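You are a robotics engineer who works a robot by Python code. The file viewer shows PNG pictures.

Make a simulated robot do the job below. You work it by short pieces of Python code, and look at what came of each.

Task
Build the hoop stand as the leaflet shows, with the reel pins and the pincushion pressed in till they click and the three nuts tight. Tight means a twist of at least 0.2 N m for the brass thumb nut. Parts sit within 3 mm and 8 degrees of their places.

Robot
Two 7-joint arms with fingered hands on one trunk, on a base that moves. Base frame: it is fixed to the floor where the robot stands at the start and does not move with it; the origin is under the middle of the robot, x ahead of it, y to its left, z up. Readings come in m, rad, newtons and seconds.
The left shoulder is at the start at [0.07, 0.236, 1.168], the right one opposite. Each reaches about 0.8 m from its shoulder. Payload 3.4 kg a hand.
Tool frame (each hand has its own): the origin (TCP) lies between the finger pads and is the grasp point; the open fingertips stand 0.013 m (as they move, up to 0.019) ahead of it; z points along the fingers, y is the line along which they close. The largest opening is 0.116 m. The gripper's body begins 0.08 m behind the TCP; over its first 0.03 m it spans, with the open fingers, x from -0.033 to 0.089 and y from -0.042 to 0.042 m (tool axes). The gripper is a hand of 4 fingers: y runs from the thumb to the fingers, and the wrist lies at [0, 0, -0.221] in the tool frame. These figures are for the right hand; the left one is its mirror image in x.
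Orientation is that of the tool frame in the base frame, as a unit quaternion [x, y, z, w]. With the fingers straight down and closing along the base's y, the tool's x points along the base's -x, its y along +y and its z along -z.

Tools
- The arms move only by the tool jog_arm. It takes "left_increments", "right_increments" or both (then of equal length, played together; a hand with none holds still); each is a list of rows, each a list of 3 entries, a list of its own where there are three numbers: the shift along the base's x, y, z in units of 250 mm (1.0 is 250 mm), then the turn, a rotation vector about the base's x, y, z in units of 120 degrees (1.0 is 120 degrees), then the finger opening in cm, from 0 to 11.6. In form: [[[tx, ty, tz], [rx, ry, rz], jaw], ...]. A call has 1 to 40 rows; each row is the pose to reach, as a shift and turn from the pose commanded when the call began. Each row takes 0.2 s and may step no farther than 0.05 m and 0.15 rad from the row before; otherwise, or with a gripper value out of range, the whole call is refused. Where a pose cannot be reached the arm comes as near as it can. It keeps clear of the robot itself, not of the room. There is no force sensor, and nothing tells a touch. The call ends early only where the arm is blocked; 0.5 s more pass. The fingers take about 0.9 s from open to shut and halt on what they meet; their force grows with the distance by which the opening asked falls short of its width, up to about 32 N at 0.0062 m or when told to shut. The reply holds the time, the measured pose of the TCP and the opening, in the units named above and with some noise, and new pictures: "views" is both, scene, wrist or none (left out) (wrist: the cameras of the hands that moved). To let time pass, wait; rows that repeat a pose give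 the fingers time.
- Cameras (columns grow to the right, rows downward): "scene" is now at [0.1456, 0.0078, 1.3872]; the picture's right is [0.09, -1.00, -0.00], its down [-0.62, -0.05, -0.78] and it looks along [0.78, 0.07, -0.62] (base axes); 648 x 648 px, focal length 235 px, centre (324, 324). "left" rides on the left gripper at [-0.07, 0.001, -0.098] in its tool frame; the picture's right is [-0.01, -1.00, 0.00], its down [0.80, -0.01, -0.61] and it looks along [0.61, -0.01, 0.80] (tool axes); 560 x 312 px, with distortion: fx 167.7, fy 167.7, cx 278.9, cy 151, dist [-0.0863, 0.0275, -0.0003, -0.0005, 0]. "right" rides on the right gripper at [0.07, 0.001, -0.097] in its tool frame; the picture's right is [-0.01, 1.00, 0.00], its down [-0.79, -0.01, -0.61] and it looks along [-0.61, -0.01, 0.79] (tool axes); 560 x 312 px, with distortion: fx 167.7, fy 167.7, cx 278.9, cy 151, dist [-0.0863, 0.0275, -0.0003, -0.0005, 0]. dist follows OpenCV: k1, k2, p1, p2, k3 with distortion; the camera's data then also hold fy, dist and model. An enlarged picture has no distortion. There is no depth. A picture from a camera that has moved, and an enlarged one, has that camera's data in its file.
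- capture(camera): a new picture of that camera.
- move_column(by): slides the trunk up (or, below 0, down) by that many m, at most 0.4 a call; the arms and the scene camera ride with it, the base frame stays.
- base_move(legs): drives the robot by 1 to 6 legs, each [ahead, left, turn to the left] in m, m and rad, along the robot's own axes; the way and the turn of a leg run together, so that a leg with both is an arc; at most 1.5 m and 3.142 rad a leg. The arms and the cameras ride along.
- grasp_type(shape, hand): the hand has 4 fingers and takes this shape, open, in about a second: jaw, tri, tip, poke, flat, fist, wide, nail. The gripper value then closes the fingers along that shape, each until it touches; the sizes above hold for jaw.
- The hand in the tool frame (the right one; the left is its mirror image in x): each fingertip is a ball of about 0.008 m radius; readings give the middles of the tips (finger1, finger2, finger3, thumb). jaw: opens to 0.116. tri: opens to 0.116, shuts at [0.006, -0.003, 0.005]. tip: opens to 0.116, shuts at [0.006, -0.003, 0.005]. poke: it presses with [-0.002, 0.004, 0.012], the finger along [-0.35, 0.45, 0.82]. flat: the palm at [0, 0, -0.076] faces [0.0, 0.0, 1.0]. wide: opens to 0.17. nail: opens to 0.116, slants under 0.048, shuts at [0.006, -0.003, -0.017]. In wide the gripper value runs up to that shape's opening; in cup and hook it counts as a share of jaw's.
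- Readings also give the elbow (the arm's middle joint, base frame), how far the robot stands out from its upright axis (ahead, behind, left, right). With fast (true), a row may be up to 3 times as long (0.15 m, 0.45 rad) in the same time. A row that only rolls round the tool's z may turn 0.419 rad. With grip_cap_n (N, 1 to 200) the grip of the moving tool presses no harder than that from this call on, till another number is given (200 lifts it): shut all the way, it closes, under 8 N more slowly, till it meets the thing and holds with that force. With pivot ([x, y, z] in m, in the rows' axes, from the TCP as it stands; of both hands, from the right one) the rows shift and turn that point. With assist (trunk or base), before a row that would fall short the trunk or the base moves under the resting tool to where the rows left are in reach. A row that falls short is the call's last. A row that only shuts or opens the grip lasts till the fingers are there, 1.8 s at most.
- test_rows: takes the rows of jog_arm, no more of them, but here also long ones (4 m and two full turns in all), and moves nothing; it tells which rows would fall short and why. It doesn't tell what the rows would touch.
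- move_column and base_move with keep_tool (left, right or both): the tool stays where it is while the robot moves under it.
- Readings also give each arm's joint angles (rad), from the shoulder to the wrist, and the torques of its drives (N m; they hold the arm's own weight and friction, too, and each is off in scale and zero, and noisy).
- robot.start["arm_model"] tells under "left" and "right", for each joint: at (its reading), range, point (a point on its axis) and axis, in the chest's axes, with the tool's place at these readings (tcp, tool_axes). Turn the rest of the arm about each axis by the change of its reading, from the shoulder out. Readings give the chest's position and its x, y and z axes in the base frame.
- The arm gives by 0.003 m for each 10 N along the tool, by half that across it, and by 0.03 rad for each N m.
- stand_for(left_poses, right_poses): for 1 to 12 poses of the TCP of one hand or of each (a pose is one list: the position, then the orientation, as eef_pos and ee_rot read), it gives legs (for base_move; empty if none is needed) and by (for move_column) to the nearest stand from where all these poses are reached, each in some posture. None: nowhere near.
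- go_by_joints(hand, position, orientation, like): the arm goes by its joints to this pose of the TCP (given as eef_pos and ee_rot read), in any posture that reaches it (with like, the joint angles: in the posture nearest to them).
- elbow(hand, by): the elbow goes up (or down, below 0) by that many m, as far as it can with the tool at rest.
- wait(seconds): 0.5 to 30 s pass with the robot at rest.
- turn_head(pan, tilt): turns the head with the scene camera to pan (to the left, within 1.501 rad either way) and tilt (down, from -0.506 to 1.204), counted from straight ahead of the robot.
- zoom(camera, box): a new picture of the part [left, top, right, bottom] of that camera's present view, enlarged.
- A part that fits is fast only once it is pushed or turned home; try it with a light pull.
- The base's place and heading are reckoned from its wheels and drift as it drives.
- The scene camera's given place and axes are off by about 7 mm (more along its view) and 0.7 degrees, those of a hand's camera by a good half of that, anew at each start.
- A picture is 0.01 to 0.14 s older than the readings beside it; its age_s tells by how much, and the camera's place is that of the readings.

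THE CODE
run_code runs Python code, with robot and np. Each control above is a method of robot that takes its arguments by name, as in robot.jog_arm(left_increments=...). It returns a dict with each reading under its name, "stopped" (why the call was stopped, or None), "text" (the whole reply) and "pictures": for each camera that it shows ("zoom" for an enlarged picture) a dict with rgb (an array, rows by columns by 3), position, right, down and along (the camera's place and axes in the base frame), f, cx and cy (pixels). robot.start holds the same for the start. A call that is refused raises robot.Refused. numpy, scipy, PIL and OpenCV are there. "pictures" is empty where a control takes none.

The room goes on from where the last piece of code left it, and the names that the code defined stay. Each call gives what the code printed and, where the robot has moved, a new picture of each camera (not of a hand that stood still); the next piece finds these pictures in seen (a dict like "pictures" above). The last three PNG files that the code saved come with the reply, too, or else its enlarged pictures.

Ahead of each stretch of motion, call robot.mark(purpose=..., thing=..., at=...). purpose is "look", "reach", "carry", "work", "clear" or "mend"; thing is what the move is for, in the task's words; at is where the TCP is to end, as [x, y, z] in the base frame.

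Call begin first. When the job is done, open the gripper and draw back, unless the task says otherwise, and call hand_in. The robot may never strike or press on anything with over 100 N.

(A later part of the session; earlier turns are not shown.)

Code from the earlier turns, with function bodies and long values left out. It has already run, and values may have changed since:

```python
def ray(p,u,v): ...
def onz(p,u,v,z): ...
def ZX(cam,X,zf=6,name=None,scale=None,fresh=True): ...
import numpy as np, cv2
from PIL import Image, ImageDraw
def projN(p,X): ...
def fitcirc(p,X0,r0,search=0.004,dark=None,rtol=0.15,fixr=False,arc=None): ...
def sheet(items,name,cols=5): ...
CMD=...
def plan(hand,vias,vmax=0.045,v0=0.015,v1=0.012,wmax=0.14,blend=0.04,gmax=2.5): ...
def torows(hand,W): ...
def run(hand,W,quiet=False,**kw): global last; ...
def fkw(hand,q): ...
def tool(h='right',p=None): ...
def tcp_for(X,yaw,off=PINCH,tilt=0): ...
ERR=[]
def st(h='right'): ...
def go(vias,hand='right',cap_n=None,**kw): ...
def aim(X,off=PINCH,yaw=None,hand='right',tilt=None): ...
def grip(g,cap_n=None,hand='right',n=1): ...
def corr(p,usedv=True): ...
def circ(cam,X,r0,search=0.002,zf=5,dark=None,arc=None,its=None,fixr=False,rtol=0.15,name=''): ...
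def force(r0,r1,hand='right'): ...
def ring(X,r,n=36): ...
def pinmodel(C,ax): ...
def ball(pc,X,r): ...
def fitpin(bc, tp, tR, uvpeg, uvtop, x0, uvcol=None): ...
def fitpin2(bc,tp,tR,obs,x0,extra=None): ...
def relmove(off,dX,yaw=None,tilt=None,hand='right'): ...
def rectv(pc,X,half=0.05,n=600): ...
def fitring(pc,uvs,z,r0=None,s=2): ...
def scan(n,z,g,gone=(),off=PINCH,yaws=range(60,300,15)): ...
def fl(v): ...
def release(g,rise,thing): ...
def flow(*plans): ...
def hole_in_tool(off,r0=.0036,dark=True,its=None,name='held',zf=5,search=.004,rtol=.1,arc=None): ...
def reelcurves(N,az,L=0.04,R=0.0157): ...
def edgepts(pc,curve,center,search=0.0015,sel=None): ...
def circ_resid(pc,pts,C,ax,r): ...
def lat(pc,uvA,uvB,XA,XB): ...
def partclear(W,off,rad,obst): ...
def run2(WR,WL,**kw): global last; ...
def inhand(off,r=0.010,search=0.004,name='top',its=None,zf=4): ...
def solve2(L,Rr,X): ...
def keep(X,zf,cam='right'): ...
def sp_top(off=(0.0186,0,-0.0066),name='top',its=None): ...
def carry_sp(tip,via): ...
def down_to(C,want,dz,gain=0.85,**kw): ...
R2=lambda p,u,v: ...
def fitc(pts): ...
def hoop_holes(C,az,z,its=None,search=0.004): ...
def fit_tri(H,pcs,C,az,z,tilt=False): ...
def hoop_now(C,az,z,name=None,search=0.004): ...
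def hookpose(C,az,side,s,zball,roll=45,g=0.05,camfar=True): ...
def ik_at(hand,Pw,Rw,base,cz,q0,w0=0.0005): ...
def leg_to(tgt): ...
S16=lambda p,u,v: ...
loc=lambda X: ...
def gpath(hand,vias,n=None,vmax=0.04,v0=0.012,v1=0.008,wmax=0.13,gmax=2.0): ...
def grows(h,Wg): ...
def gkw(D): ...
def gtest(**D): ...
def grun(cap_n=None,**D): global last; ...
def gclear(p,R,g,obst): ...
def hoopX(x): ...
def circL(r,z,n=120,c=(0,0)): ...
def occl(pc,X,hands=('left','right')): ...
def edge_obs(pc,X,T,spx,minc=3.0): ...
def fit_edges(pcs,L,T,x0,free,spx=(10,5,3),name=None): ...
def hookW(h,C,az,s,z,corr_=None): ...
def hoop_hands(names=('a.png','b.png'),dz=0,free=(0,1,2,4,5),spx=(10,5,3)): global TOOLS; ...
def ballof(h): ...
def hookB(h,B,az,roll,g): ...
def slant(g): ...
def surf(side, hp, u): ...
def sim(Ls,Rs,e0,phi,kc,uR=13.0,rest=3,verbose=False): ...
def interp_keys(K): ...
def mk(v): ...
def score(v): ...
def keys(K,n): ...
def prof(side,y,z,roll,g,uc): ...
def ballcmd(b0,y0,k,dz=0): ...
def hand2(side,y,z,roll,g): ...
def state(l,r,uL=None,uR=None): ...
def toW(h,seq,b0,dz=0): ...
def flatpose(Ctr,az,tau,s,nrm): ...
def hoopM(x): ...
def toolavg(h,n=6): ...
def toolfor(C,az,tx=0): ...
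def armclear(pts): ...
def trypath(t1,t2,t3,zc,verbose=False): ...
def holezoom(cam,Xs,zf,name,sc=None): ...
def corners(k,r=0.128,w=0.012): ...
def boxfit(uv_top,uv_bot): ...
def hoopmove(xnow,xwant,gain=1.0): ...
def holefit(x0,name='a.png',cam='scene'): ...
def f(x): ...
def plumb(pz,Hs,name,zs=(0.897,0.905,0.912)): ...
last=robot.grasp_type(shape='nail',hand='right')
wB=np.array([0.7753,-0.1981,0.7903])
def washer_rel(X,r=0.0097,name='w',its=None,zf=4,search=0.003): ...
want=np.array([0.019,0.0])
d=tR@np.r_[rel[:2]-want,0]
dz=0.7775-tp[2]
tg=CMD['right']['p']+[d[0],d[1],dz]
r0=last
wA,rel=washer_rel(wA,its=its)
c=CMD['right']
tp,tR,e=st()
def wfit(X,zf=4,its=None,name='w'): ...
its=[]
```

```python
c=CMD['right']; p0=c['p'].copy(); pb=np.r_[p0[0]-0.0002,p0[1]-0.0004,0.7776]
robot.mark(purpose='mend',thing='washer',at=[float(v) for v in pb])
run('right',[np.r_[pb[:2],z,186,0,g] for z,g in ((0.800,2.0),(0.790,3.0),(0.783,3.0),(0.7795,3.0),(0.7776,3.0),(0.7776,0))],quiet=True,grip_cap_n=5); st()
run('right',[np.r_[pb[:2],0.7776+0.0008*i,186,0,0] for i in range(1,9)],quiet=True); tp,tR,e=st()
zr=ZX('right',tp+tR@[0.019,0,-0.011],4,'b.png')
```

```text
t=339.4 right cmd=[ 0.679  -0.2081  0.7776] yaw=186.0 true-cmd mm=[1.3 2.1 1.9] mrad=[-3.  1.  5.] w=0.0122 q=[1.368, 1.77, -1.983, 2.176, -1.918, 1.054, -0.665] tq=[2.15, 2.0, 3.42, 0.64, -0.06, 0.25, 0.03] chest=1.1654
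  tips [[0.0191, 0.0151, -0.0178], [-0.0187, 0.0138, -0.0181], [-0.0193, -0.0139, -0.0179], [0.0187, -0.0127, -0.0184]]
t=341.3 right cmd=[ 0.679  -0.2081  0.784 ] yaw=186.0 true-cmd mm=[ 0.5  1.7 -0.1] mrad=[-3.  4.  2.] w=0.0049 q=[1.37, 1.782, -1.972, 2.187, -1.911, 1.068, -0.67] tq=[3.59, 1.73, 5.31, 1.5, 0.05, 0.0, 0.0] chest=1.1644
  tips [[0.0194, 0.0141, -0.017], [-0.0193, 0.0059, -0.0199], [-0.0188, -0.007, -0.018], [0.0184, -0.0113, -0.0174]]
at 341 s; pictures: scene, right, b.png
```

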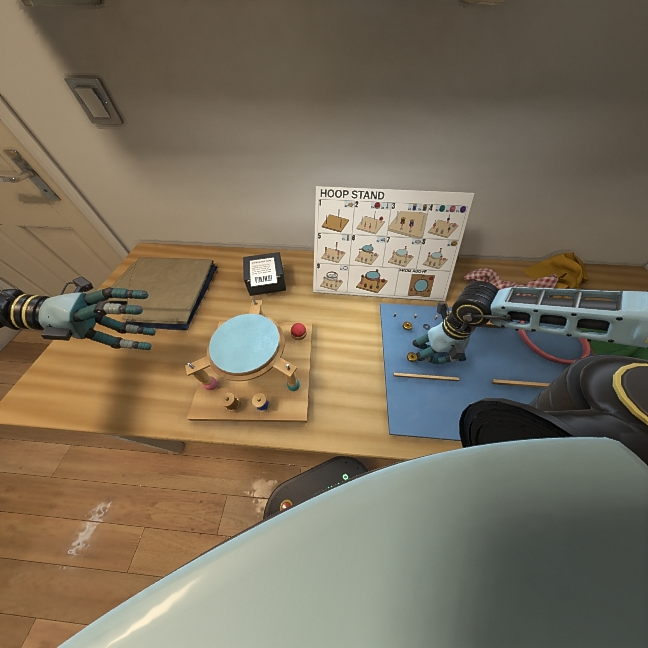

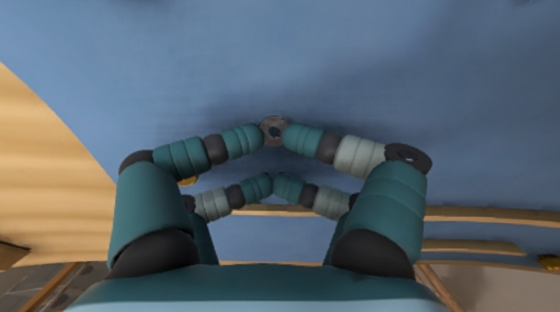

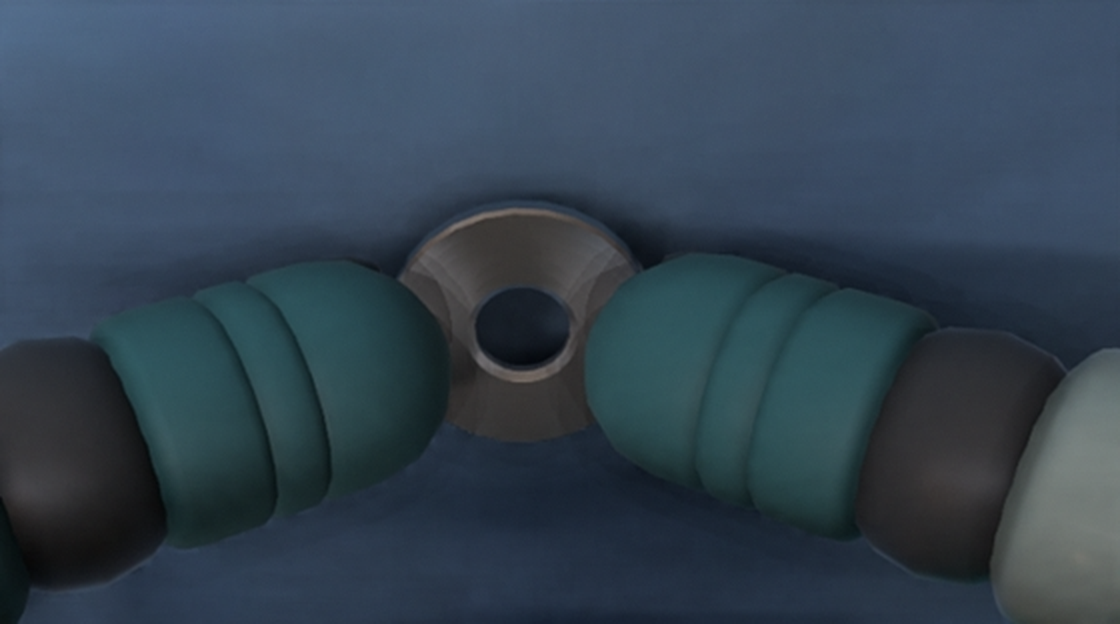

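```python
T0=np.array([[0.7116,0.2608,0.92],[0.5298,0.3423,0.92],[0.5502,0.1438,0.92]])
def multi(cam,Xs,zf,name,crop=None):
    ims=[];pcs=[]
    for X in Xs:
        z=ZX(cam,X,zf); pcs.append(corr(z)); im=Image.fromarray(np.asarray(z['rgb']).astype(np.uint8)); D=ImageDraw.Draw(im)
        u,v=projN(pcs[-1],np.array([X]))[0]; D.line([u-4,v,u+4,v],fill=(255,0,0)); D.line([u,v-4,u,v+4],fill=(255,0,0)); ims.append(im); print(cam,round(u,1),round(v,1))
    S=Image.new('RGB',(sum(i.width for i in ims),ims[0].height)); x=0
    for i in ims: S.paste(i,(x,0)); x+=i.width
    S.save(name); return pcs
pS=multi('scene',T0,16,'a.png'); pLz=multi('left',T0,12,'b.png')
```

```text
scene 321.6 298.9
scene 310.8 314.0
scene 331.0 308.1
left 297.4 157.9
left 302.7 153.2
left 294.7 153.2
at 341 s; pictures: a.png, b.png
```

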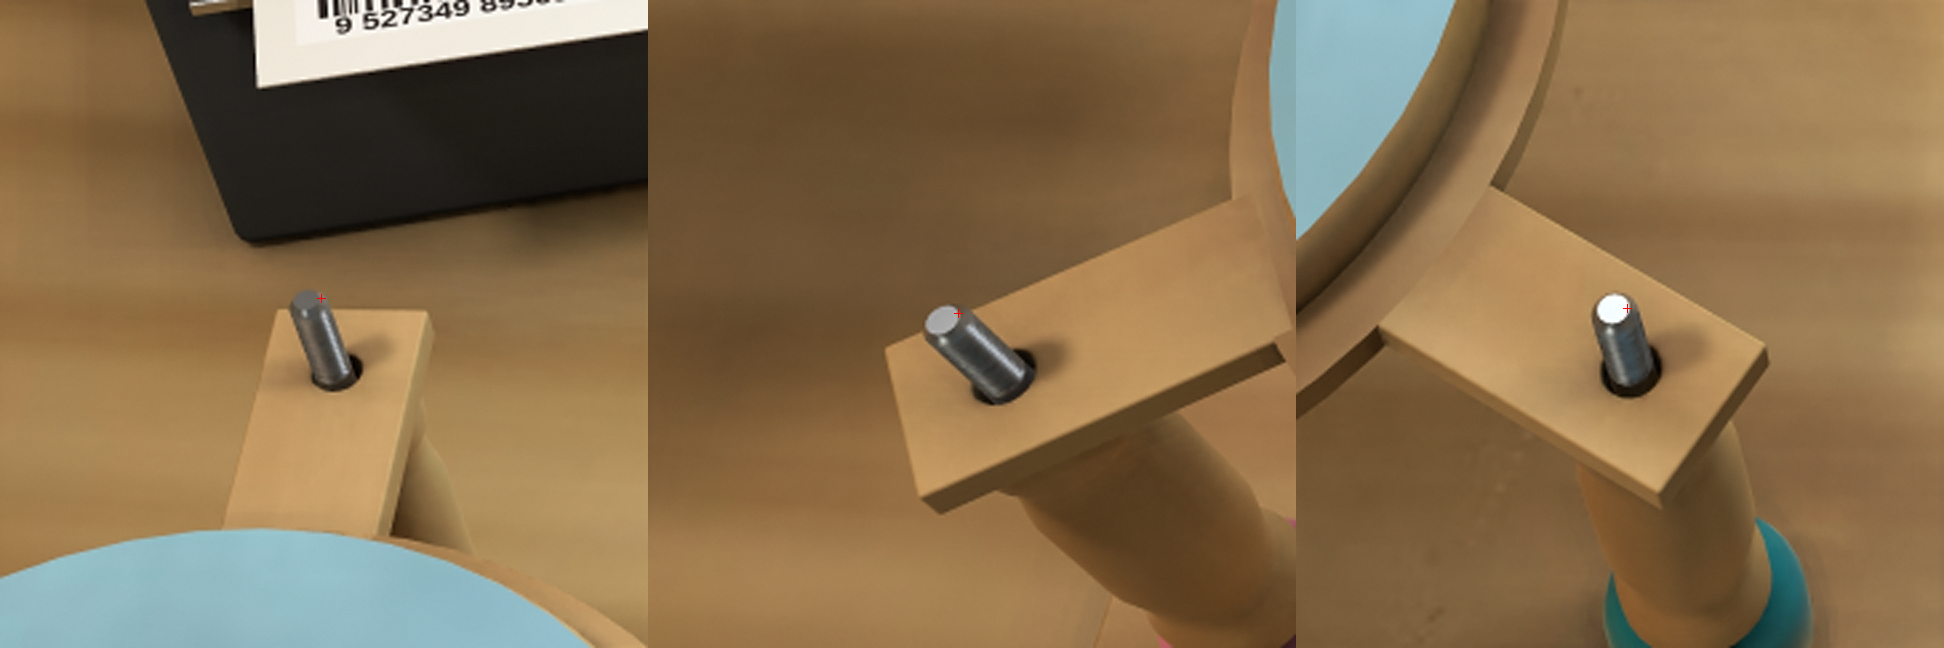

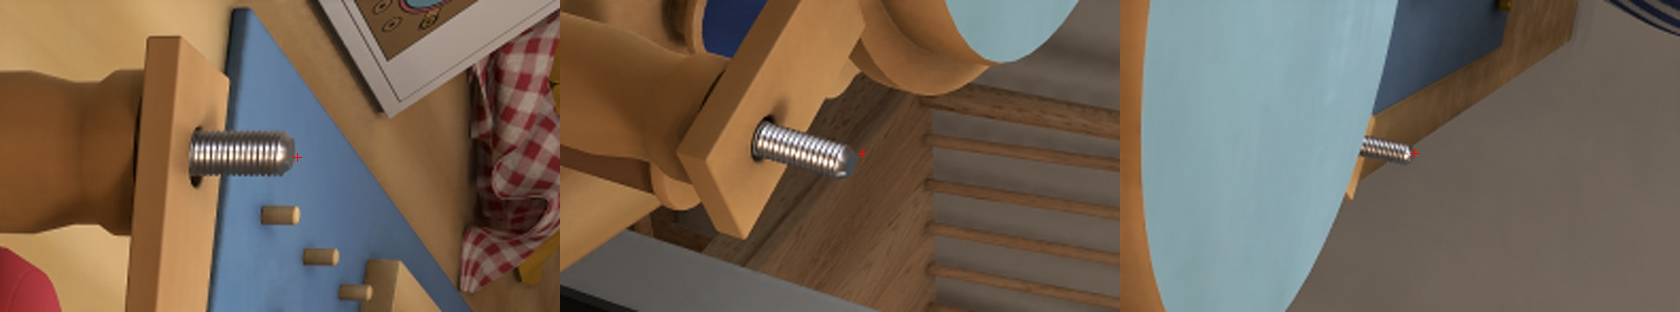

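```python
def tri2(pa,ua,pb,ub):
    o1,d1=ray(pa,*ua); o2,d2=ray(pb,*ub); t=np.linalg.lstsq(np.c_[d1,-d2],o2-o1,rcond=None)[0]; A=o1+d1*t[0];B=o2+d2*t[1]; return (A+B)/2,np.linalg.norm(A-B)
TT=[]
for k,(a_,b_) in enumerate([((306,300),(291,153)),((294,320),(293,163)),((316,309),(291,154))]):
    X,e=tri2(pS[k],a_,pLz[k],b_); TT.append(X); print(X.round(4),round(e*1000,2),onz(pS[k],*a_,0.92).round(4))
tipF,tipL,tipR=[np.r_[onz(pS[k],*a_,0.92)[:2],0.92] for k,a_ in enumerate([(306,300),(294,320),(316,309)])]
RC=(tipF+tipL+tipR)[:2]/3; print(RC)
WOFF=np.array([0.0188,0.0015,-0.0105])
tg=aim(tipR+[0,0,0.010],WOFF,186); p0=CMD['right']['p']; print(tg)
W=plan('right',[dict(d=[0,0,0.05],blend=0.03),dict(p=np.array([0.60,-0.06,0.96]),blend=0.08),dict(p=tg+[0,0,0.04],blend=0.025),dict(p=tg)],vmax=0.035,v0=0.006,v1=0.005)
print(len(W)); print(robot.test_rows(right_increments=torows('right',W))['text'][:120])
robot.mark(purpose='carry',thing='washer',at=[float(v) for v in tg])
run('right',W,quiet=True); tp,tR,e=st()
X=tipR+[0,0,0.005]; zr=corr(ZX('right',X,4,'b.png')); cl=corr(ZX('left',X,12,'c.png'))
```

```text
[0.7115 0.2633 0.9196] 0.06 [0.7111 0.2631 0.92  ]
[0.5288 0.3444 0.9195] 0.29 [0.5288 0.344  0.92  ]
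[0.5501 0.1458 0.9195] 0.07 [0.5499 0.1456 0.92  ]
[0.5966 0.2509]
[0.5304 0.1434 0.9197]
18
right hand would fall short: row 7, 8, 9, 10, 11 (row 7: joint 4 at its end (1 is at the shoulder); short by 0.029 m and
t=343.1 right cmd=[0.5304 0.1434 0.9197] yaw=186.0 true-cmd mm=[ 105.9 -268.7  -16.5] mrad=[-4.  0.  2.] w=0.0041 q=[1.515, 1.747, -1.688, 2.519, -1.707, 1.464, -0.379] tq=[3.79, -0.38, 5.14, 0.35, 0.05, -0.06, 0.01] chest=1.1633
  tips [[0.0194, 0.0141, -0.017], [-0.0193, 0.0059, -0.0199], [-0.0188, -0.007, -0.018], [0.0183, -0.0104, -0.0184]]
at 343 s; pictures: scene, right, b.png, c.png
```

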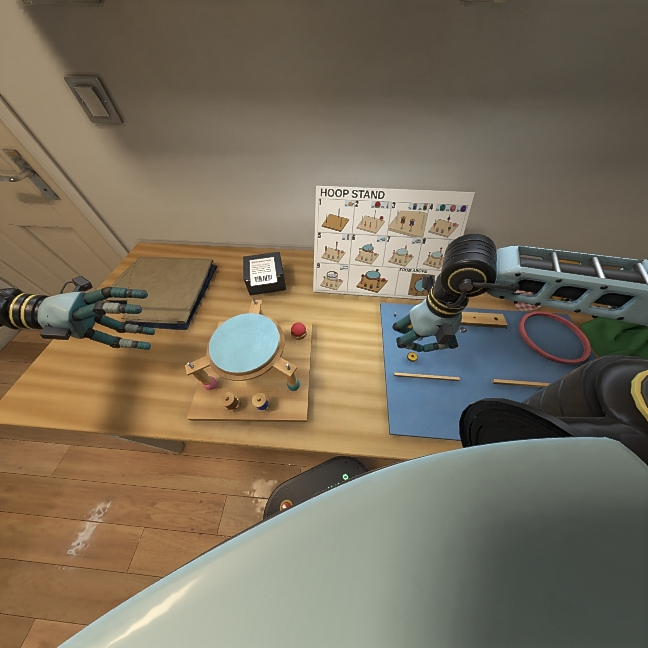

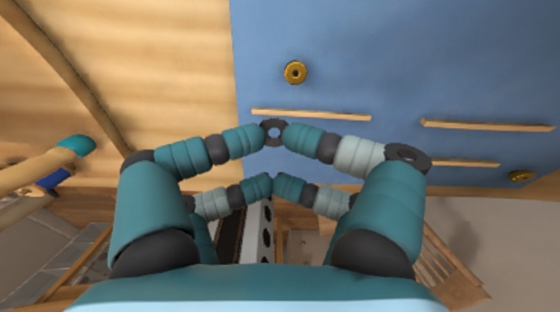

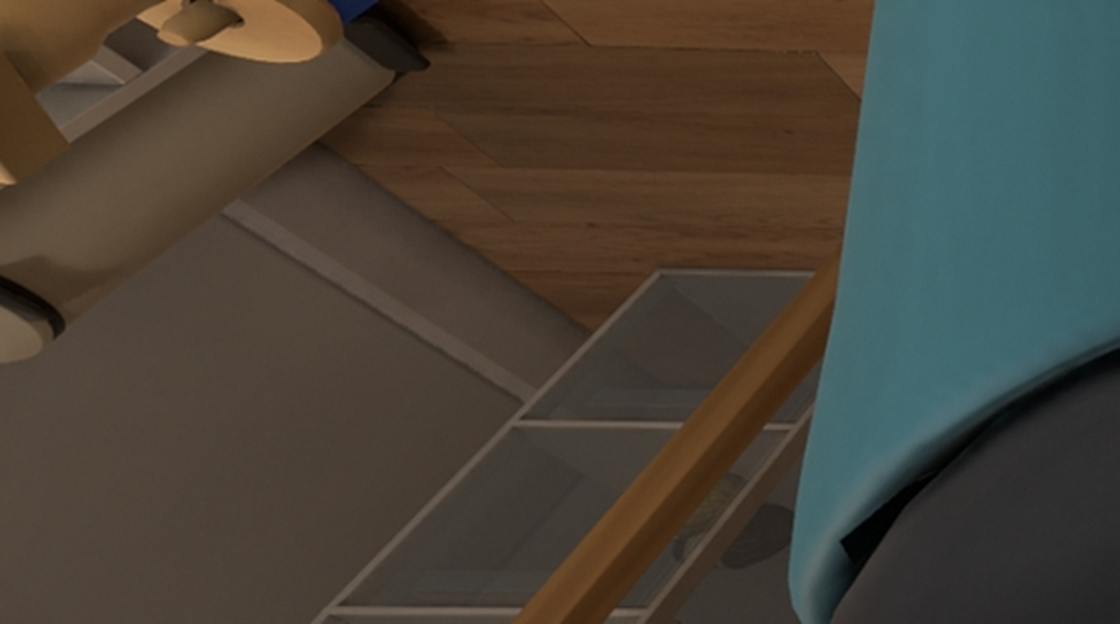

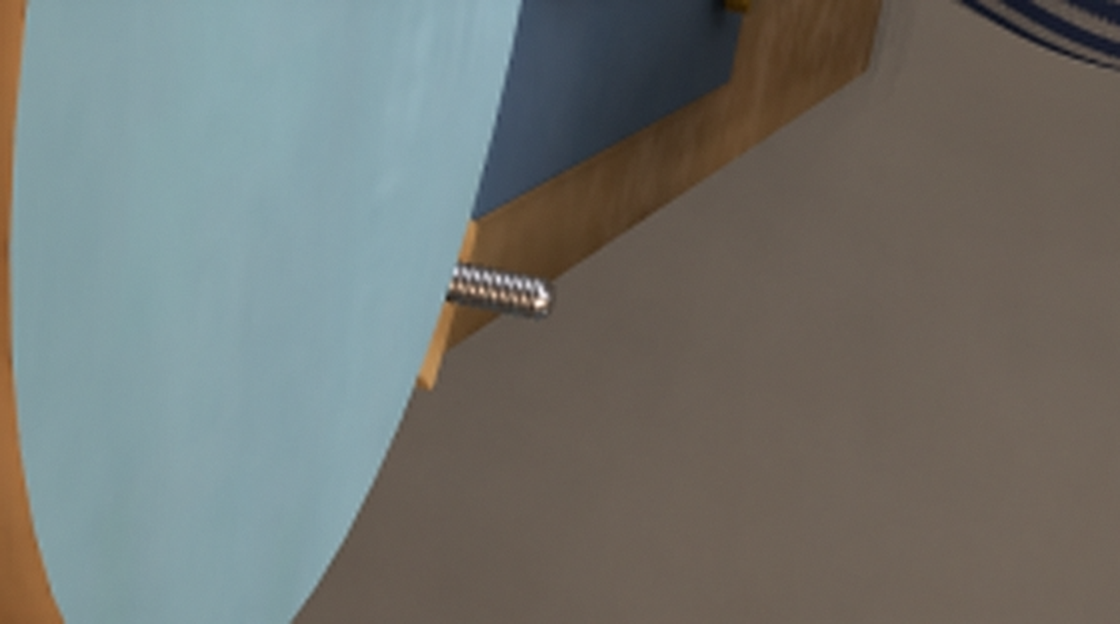

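```python
print(last['text'][-700:]); print(W[5:8].round(4)); print(tp)
print(robot.test_rows(right_increments=[[[0.2,0,0],[0,0,0],0]])['text'])
print([(tp+tR@np.array(f)+[0.05,0,0]).round(3) for f in last['right_fingertips']])
print(fkw('right',last['right_joint angles'])[2][1])
```

```text
83, -0.0104, -0.0184]]
right_joint angles: [1.515, 1.747, -1.688, 2.519, -1.707, 1.464, -0.379]
right_joint torques: [3.79, -0.38, 5.14, 0.35, 0.05, -0.06, 0.01]
right_elbow: [0.5277, -0.4079, 1.1622]
right hand out of reach, approached as far as the arm can: row 7 (row 7: joint 4 at its end (1 is at the shoulder); short by 0.03 m and 0.0 rad)
right joints allow a turn about the tool's z of: [3.316, -2.618]
trunk travel left (down, up): [-0.673, 0.267]
robot x, y, heading: [0.2305, 0.0079, 0.526]
stands out: [0.64, 0.263, 0.486, 0.576]
chest position: [0.2315, 0.011, 1.1633]
chest axes: [[0.8665, 0.4992, -0.0022], [-0.4992, 0.8665, 0.0002], [0.002, 0.0009, 1.0]]
head pan, tilt: [-0.4, 0.949]
[[  0.6371  -0.1295   0.9009 186.       0.       0.    ]
 [  0.6245  -0.1057   0.9205 186.       0.       0.    ]
 [  0.6119  -0.0798   0.937  186.       0.       0.    ]]
[ 0.6363 -0.1252  0.9032]
every row is in reach
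right fingertips at the last pose, as now bent (base frame): [[0.707, -0.137, 0.92], [0.669, -0.133, 0.922], [0.667, -0.12, 0.922], [0.704, -0.112, 0.921]]
[array([ 0.707, -0.137,  0.92 ]), array([ 0.668, -0.133,  0.923]), array([ 0.667, -0.12 ,  0.921]), array([ 0.703, -0.113,  0.922])]
[ 0.4075 -0.1601  1.1634]
at 343 s; pictures: scene
```

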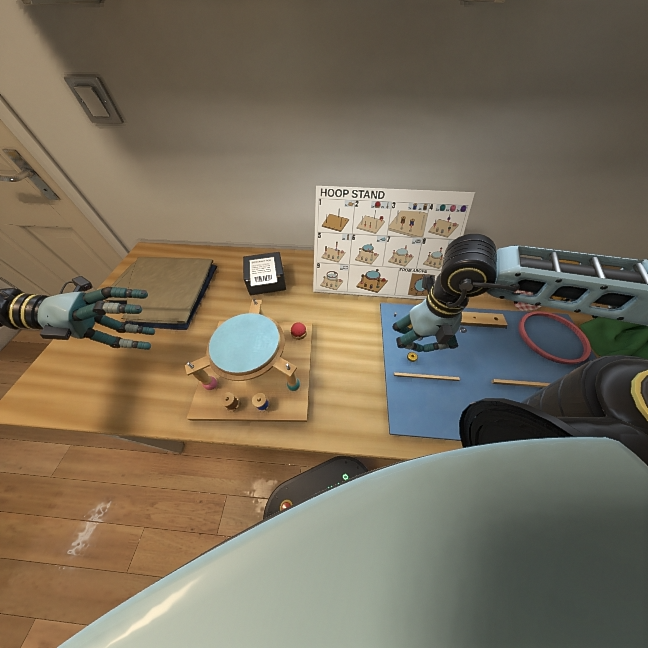

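```python
ERR.pop(); CMD['right']['p']=np.array([0.6368,-0.1252,0.9022])
_run0=run
def run(hand,W,quiet=False,**kw):
    W=np.array(W); tx=robot.test_rows(**{hand+'_increments':torows(hand,W[:40])})['text']
    if not tx.startswith('every row'): raise RuntimeError(tx[:300])
    r=_run0(hand,W,quiet=quiet,**kw)
    if 'out of reach' in r['text']: raise RuntimeError(r['text'][-900:])
    return r
tg=tcp_for(tipR+[0,0,0.010],186,WOFF)
robot.mark(purpose='carry',thing='washer',at=[float(v) for v in tg])
tp,tR,e=go([dict(p=np.array([0.635,-0.02,0.955]),blend=0.06),dict(p=tg+[0,0,0.035],blend=0.025),dict(p=tg)],vmax=0.035,v0=0.008,v1=0.005)
X=tipR+[0,0,0.005]; zr=corr(ZX('right',X,4,'b.png')); cl=corr(ZX('left',X,12,'c.png'))
```

```text
t=347.0 right cmd=[0.531  0.1452 0.9195] yaw=186.0 true-cmd mm=[0.1 1.9 0.8] mrad=[-3.  2.  5.] w=0.004 q=[1.595, 0.478, -1.679, 2.142, -1.606, 1.478, 0.508] tq=[9.21, 0.04, 5.83, 0.33, -0.1, -0.08, -0.02] chest=1.1677
  tips [[0.0194, 0.0124, -0.0176], [-0.0193, 0.0059, -0.0199], [-0.0188, -0.007, -0.018], [0.019, -0.0112, -0.0173]]
at 347 s; pictures: scene, right, b.png, c.png
```

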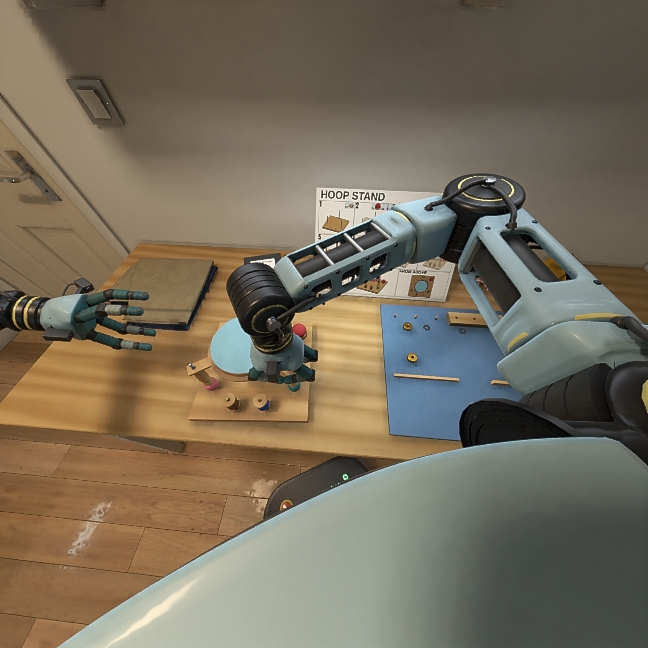

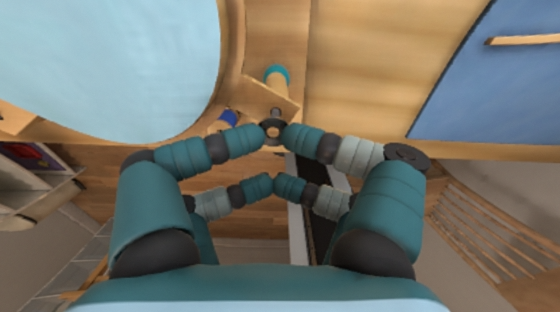

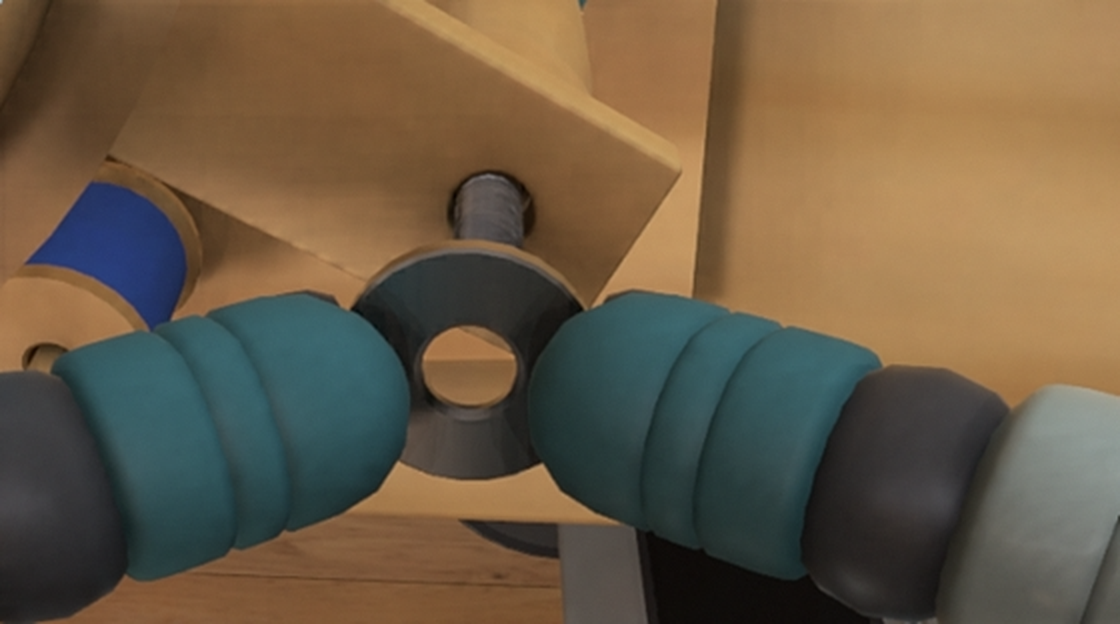

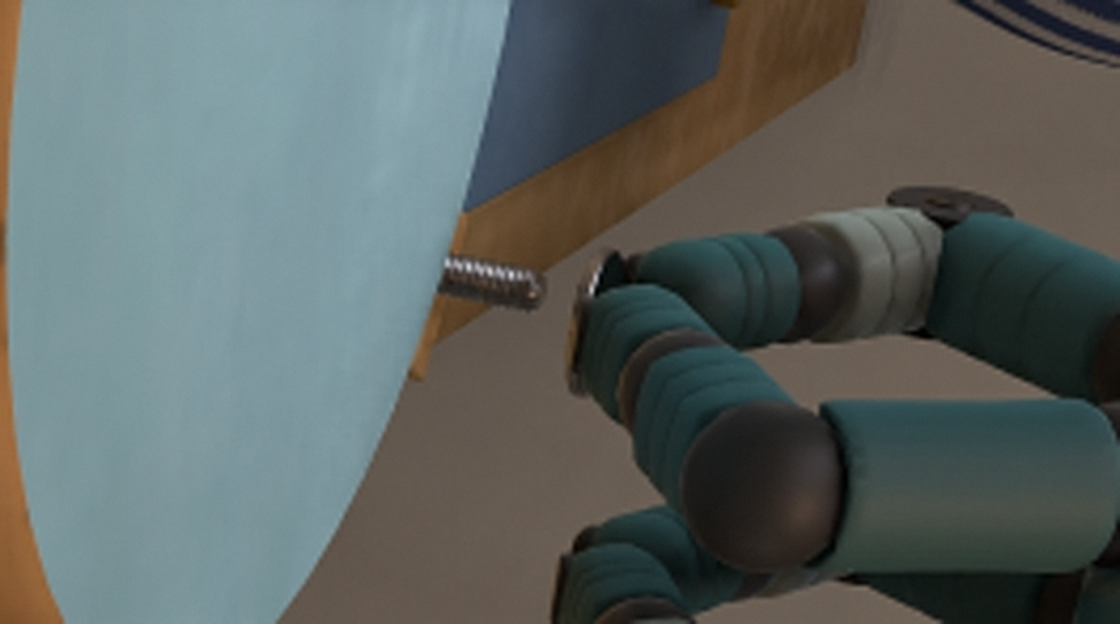

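```python
d=solve2([(597,322),(541,292)],[(469,365),(491,207)],tipR)
C,C2=wfit(tp+tR@WOFF)
print('rod base by right cam',onz(zr,491/2,207/2,0.904),'washer-rod',(C[:2]-onz(zr,491/2,207/2,0.904)[:2])*1000)
```

```text
left -2.44 right -1.51 move [ 2.24 -1.28] z 0.9265 0.9181
w [0.5486 0.1483 0.9308] 9.85 hole [0.5491 0.1484 0.9308] 3.53 rel [ 17.55   0.67 -10.5 ] [ 18.05   0.68 -10.5 ]
rod base by right cam [0.5501 0.1469 0.904 ] washer-rod [-1.4779  1.3896]
at 347 s; pictures: 1561_zoom.png
```

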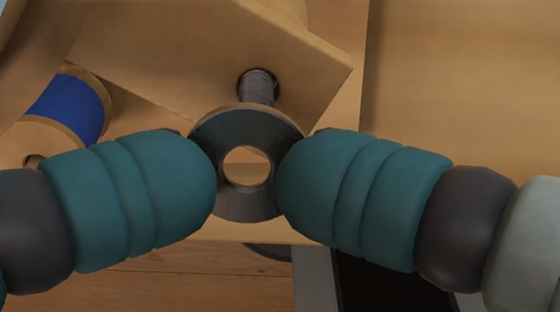

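```python
p0=CMD['right']['p']; dd=np.r_[d*0.9,0]
robot.mark(purpose='carry',thing='washer',at=[float(v) for v in p0+dd-[0,0,0.021]])
run('right',[np.r_[p0+dd*f-[0,0,z],186,0,0] for f,z in ((0.6,0.002),(1,0.004),(1,0.0065),(1,0.009),(1,0.012),(1,0.016),(1,0.019),(1,0.021))],quiet=True); tp,tR,e=st()
X=tipR-[0,0,0.008]; zr=corr(ZX('right',X,4,'b.png')); cl=corr(ZX('left',X,12,'c.png'))
```

```text
t=348.9 right cmd=[0.533  0.144  0.8985] yaw=186.0 true-cmd mm=[0.2 1.2 1.5] mrad=[-2. -0.  3.] w=0.004 q=[1.562, 0.482, -1.717, 2.133, -1.658, 1.449, 0.501] tq=[9.43, -0.5, 5.83, 0.63, -0.08, -0.07, 0.04] chest=1.1677
  tips [[0.0194, 0.0124, -0.0176], [-0.0193, 0.0059, -0.0199], [-0.0188, -0.007, -0.018], [0.019, -0.0112, -0.0173]]
at 349 s; pictures: scene, right, b.png, c.png
```

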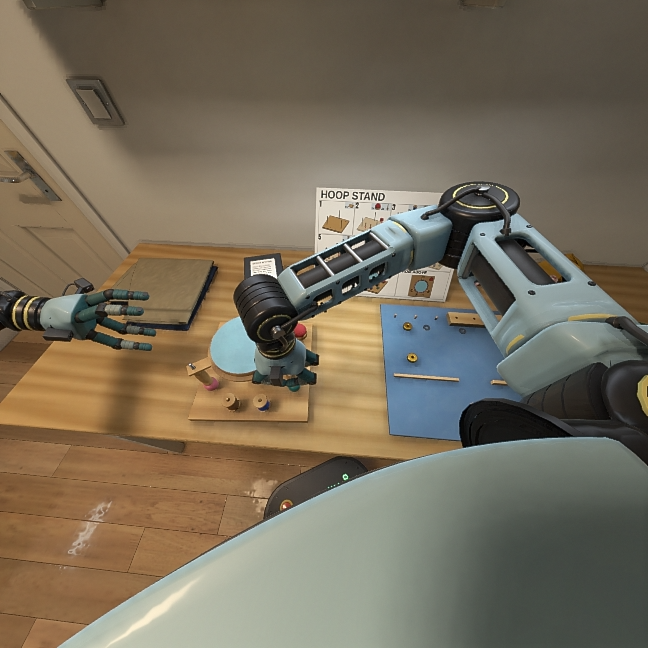

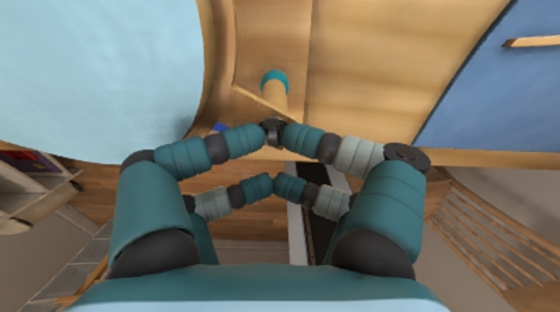

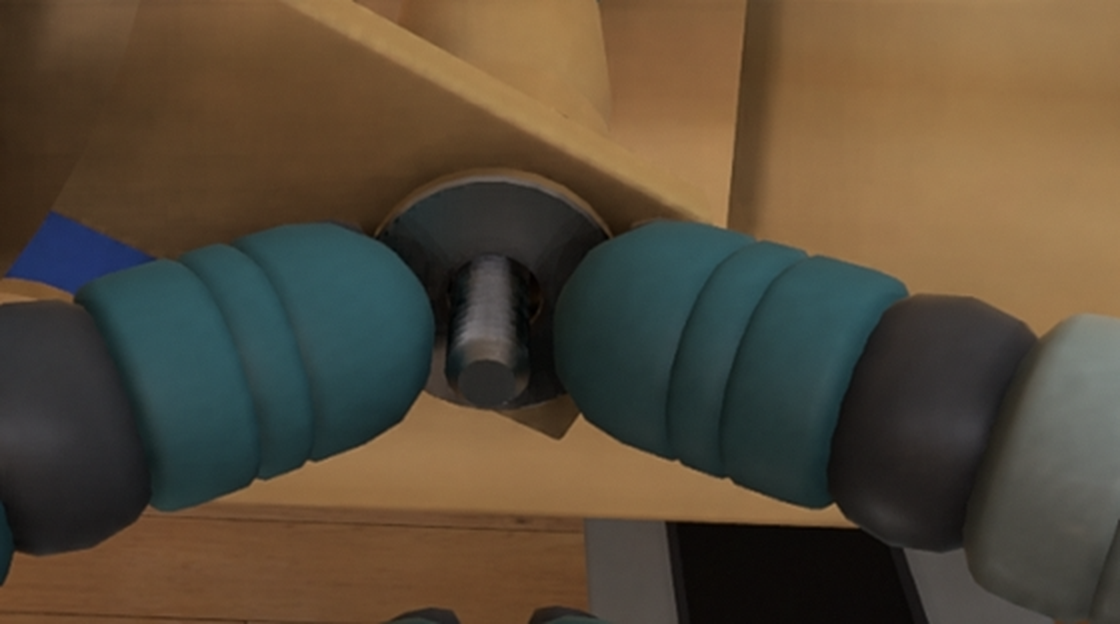

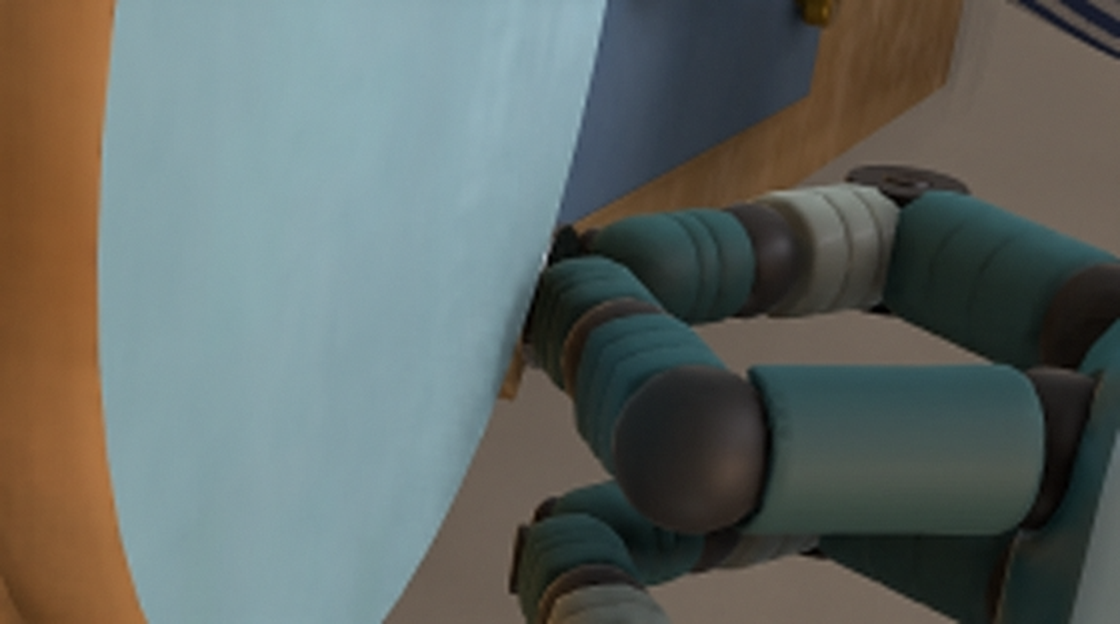

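```python
c=CMD['right']; p0=c['p'].copy()
robot.mark(purpose='clear',thing='washer',at=[float(v) for v in p0+[0,0,0.04]])
run('right',[np.r_[p0,186,0,2.2]],quiet=True)
NP=np.array([0.0189,0,0])
tg=tcp_for(np.r_[wB[:2]+[0.0005,-0.0025],0.797],165,NP)
W=plan('right',[dict(d=[0,0,0.045],blend=0.025),dict(p=np.array([0.66,-0.03,0.94]),yaw=175,blend=0.07),dict(p=tg+[0,0,0.05],yaw=165,blend=0.03),dict(p=tg)],v1=0.008)
W[:,5]=np.where(np.arange(len(W))<4,2.2,3.0)
robot.mark(purpose='reach',thing='washer',at=[float(v) for v in tg])
run('right',W,quiet=True); tp,tR,e=st()
its=[]; C,C2=wfit(wB,its=its); sheet(its,'a.png')
ZX('scene',tipR-[0,0,0.01],16,'c.png'); zr=ZX('right',wB,1.5,'b.png')
```

```text
t=354.2 right cmd=[ 0.7575 -0.1957  0.797 ] yaw=165.0 true-cmd mm=[ 0.3  0.2 -0.1] mrad=[-5.  3.  8.] w=0.0295 q=[1.316, 1.597, -1.78, 1.92, -1.737, 1.136, -0.435] tq=[5.39, 1.48, 5.88, 0.73, -0.05, 0.07, 0.06] chest=1.1646
  tips [[0.0189, 0.0223, -0.0167], [-0.019, 0.0224, -0.0169], [-0.0188, -0.0233, -0.0172], [0.019, -0.0227, -0.0175]]
w [ 0.7764 -0.1999  0.7903] 9.84 hole [ 0.7765 -0.2     0.7903] 3.6 rel [19.01 -0.39  6.58] [19.15 -0.37  6.58]
at 354 s; pictures: scene, right, a.png, c.png, b.png
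```

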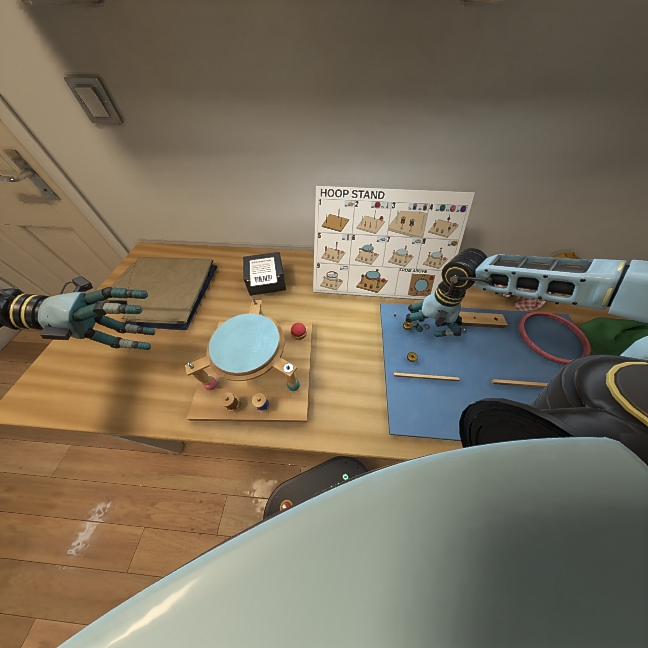

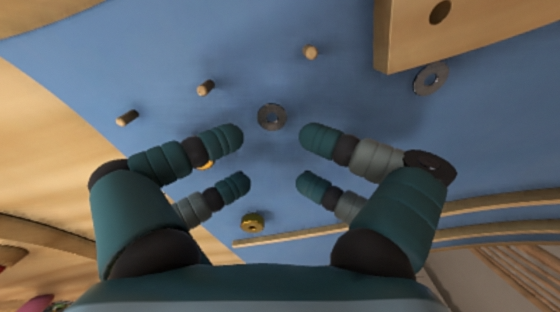

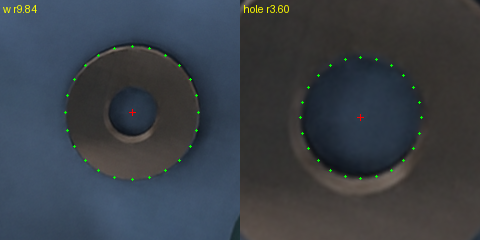

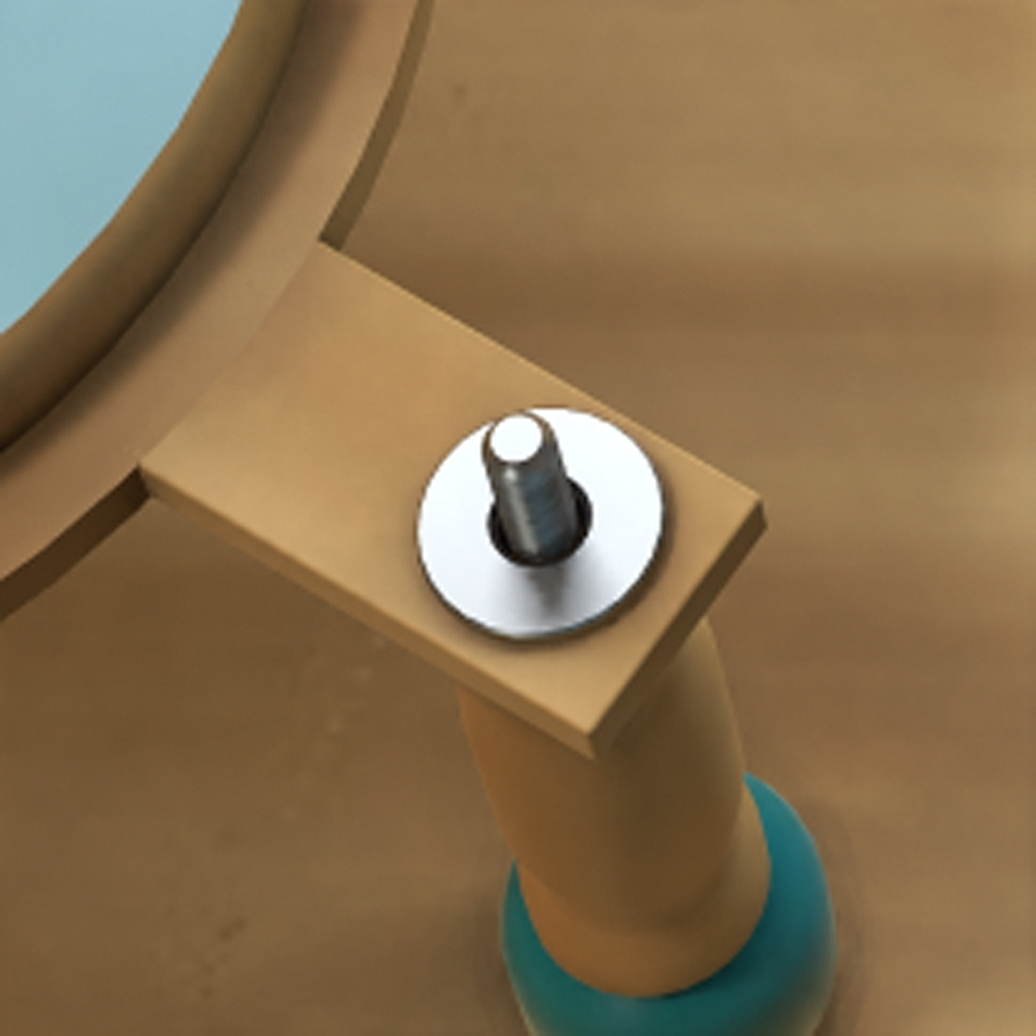

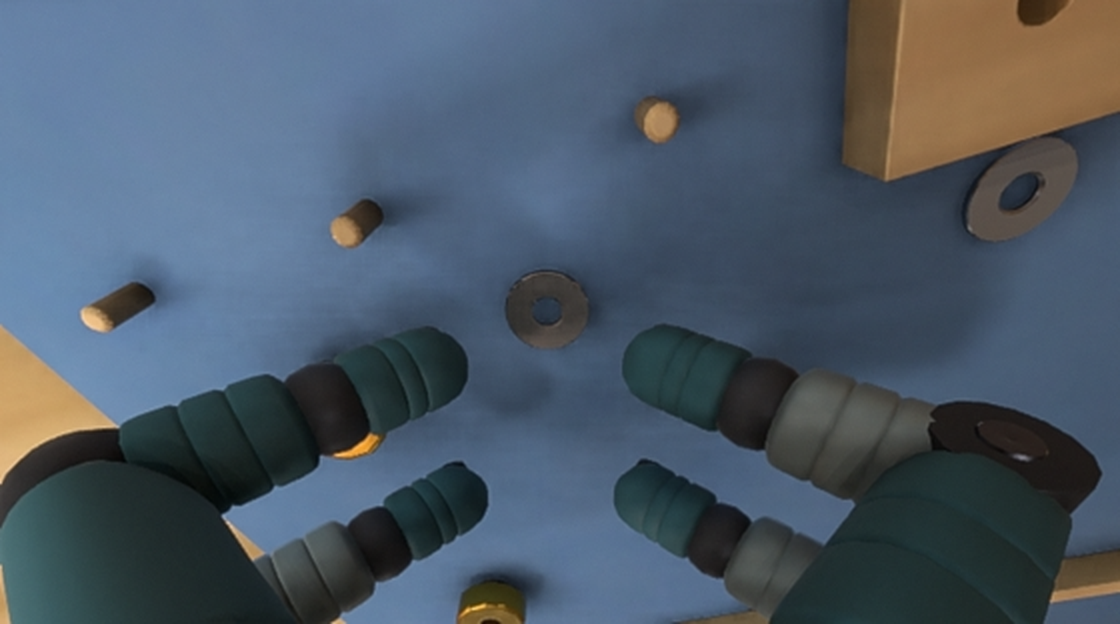

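```python
pz_=corr(zr)
def onx(pc,u,v,xt):
    o,d=ray(pc,u,v); o=tR.T@(o-tp); d=tR.T@d; return o+d*(xt-o[0])/d[0]
for nm,(u,v),xt in [('joint',(328,410),.019),('jointR',(758,405),.019),('knuckleR',(1012,440),.030),('rear joint',(378,543),-.019),('ball',(425,368),.019)]:
    print(nm,(onx(pz_,u/2,v/2,xt)*1000).round(1))
nB=np.array([0.767,-0.141,0.805]); print('nutB',(tR.T@(nB-tp)*1000).round(1))
print('holder edge',onz(pz_,887/2,180/2,0.805),onz(pz_,1118/2,112/2,0.805),'wC',onz(pz_,1020/2,190/2,0.7903))
A_=np.array([23,-17.6]);K_=np.array([58,-41.]); 
for xf in (-19,19):
    P_=np.array([[xf,*(A_+(K_-A_)*t)] for t in np.linspace(0,1,30)]); rel=(tR.T@(nB-tp))*1000
    dr=np.clip(np.hypot(P_[:,0]-rel[0],-P_[:,1]-rel[1])-13,0,None); dz=np.clip((779.3-P_[:,2])-805,0,None); print((np.hypot(dr,dz)-9).min())
```

```text
joint [ 19.  -37.3 -30.5]
jointR [ 19.   37.  -30.4]
knuckleR [ 30.   57.8 -52.3]
rear joint [-19.  -38.4 -29.7]
ball [ 19.  -23.6 -17.3]
nutB [ -4.8 -55.   -8.4]
holder edge [ 0.7914 -0.2653  0.805 ] [ 0.7925 -0.2997  0.805 ] wC [ 0.7769 -0.3003  0.7903]
-1.3265645437242775
5.441914314730532
at 354 s; pictures: none, as the robot has not moved
```

```python
def pick_washer(C,g=2.6):
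    tp,tR=tool(); rel=tR.T@(C-tp); d=tR@np.r_[rel[:2]-[0.0188,0],0]; c=CMD['right']; p0=c['p']; yaw=c['yaw']; pb=np.r_[(p0+d)[:2],0.7779]
    robot.mark(purpose='reach',thing='washer',at=[float(v) for v in pb])
    rows=[np.r_[pb[:2],z,yaw,0,gg] for z,gg in ((0.789,g),(0.783,g),(0.7797,g),(0.7779,g),(0.7779,0))]
    run('right',rows,quiet=True,grip_cap_n=5); print(last['right_fingertips'],last['right_eef_pos'])
    robot.mark(purpose='carry',thing='washer',at=[float(v) for v in pb+[0,0,0.02]])
    run('right',[np.r_[pb[:2],0.7779+z/1000,yaw,0,0] for z in (0.8,1.6,2.4,3.2,4.0,4.8,6,9,14,20)],quiet=True); st()
    f=np.array(last['right_fingertips']); return f[0,1]-f[3,1]>0.02
ok=pick_washer(C); print(ok)
tp,tR=tool(); zr=ZX('right',tp+tR@WOFF,4,'a.png')
if ok:
    Cw,_=wfit(tp+tR@WOFF); off=tR.T@(Cw-tp); off[2]=-0.0085
    tg=tcp_for(tipF+[0,0,0.007],120,off)-[0,0.0005,0]
    robot.mark(purpose='carry',thing='washer',at=[float(v) for v in tg])
    tp,tR,e=go([dict(d=[0,0.01,0.05],blend=0.03),dict(p=np.array([0.73,0.05,0.96]),yaw=140,blend=0.08),dict(p=tg+[0,0,0.035],yaw=120,blend=0.025),dict(p=tg)],vmax=0.04,v0=0.01,v1=0.005)
    X=tipF+[0,0,0.003]; zr=corr(ZX('right',X,4,'b.png')); cl=corr(ZX('left',X,10,'c.png')); zs=corr(ZX('scene',X,16,'a.png'))
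```

```text
[[0.0186, 0.0124, -0.0178], [-0.0192, 0.0127, -0.0178], [-0.0185, -0.0114, -0.0179], [0.0192, -0.0118, -0.0171]] [0.7576, -0.1944, 0.7811]
t=358.8 right cmd=[ 0.7578 -0.1954  0.7979] yaw=165.0 true-cmd mm=[ 0.6 -0.8  1.2] mrad=[-6.  4.  1.] w=0.0051 q=[1.304, 1.595, -1.765, 1.92, -1.733, 1.141, -0.428] tq=[5.77, 2.62, 6.11, 0.69, 0.07, 0.06, -0.01] chest=1.1638
  tips [[0.0187, 0.0128, -0.0185], [-0.0181, 0.0069, -0.0178], [-0.0188, -0.0056, -0.018], [0.0191, -0.0123, -0.018]]
True
w [ 0.7768 -0.2009  0.8096] 9.9 hole [ 0.7764 -0.2008  0.8096] 4.19 rel [ 18.89  -0.1  -10.51] [ 18.52  -0.04 -10.51]
t=363.0 right cmd=[0.7016 0.2789 0.9185] yaw=120.0 true-cmd mm=[-0.2  3.2  1. ] mrad=[-1.  6.  7.] w=0.0051 q=[1.531, 0.098, -1.58, 1.058, -1.595, 1.538, 0.953] tq=[13.25, -0.16, 5.43, 0.28, -0.06, -0.04, 0.07] chest=1.1644
  tips [[0.0189, 0.0111, -0.0178], [-0.0181, 0.0069, -0.0178], [-0.0188, -0.0056, -0.018], [0.0191, -0.0123, -0.018]]
at 363 s; pictures: scene, right, b.png, c.png, a.png
```

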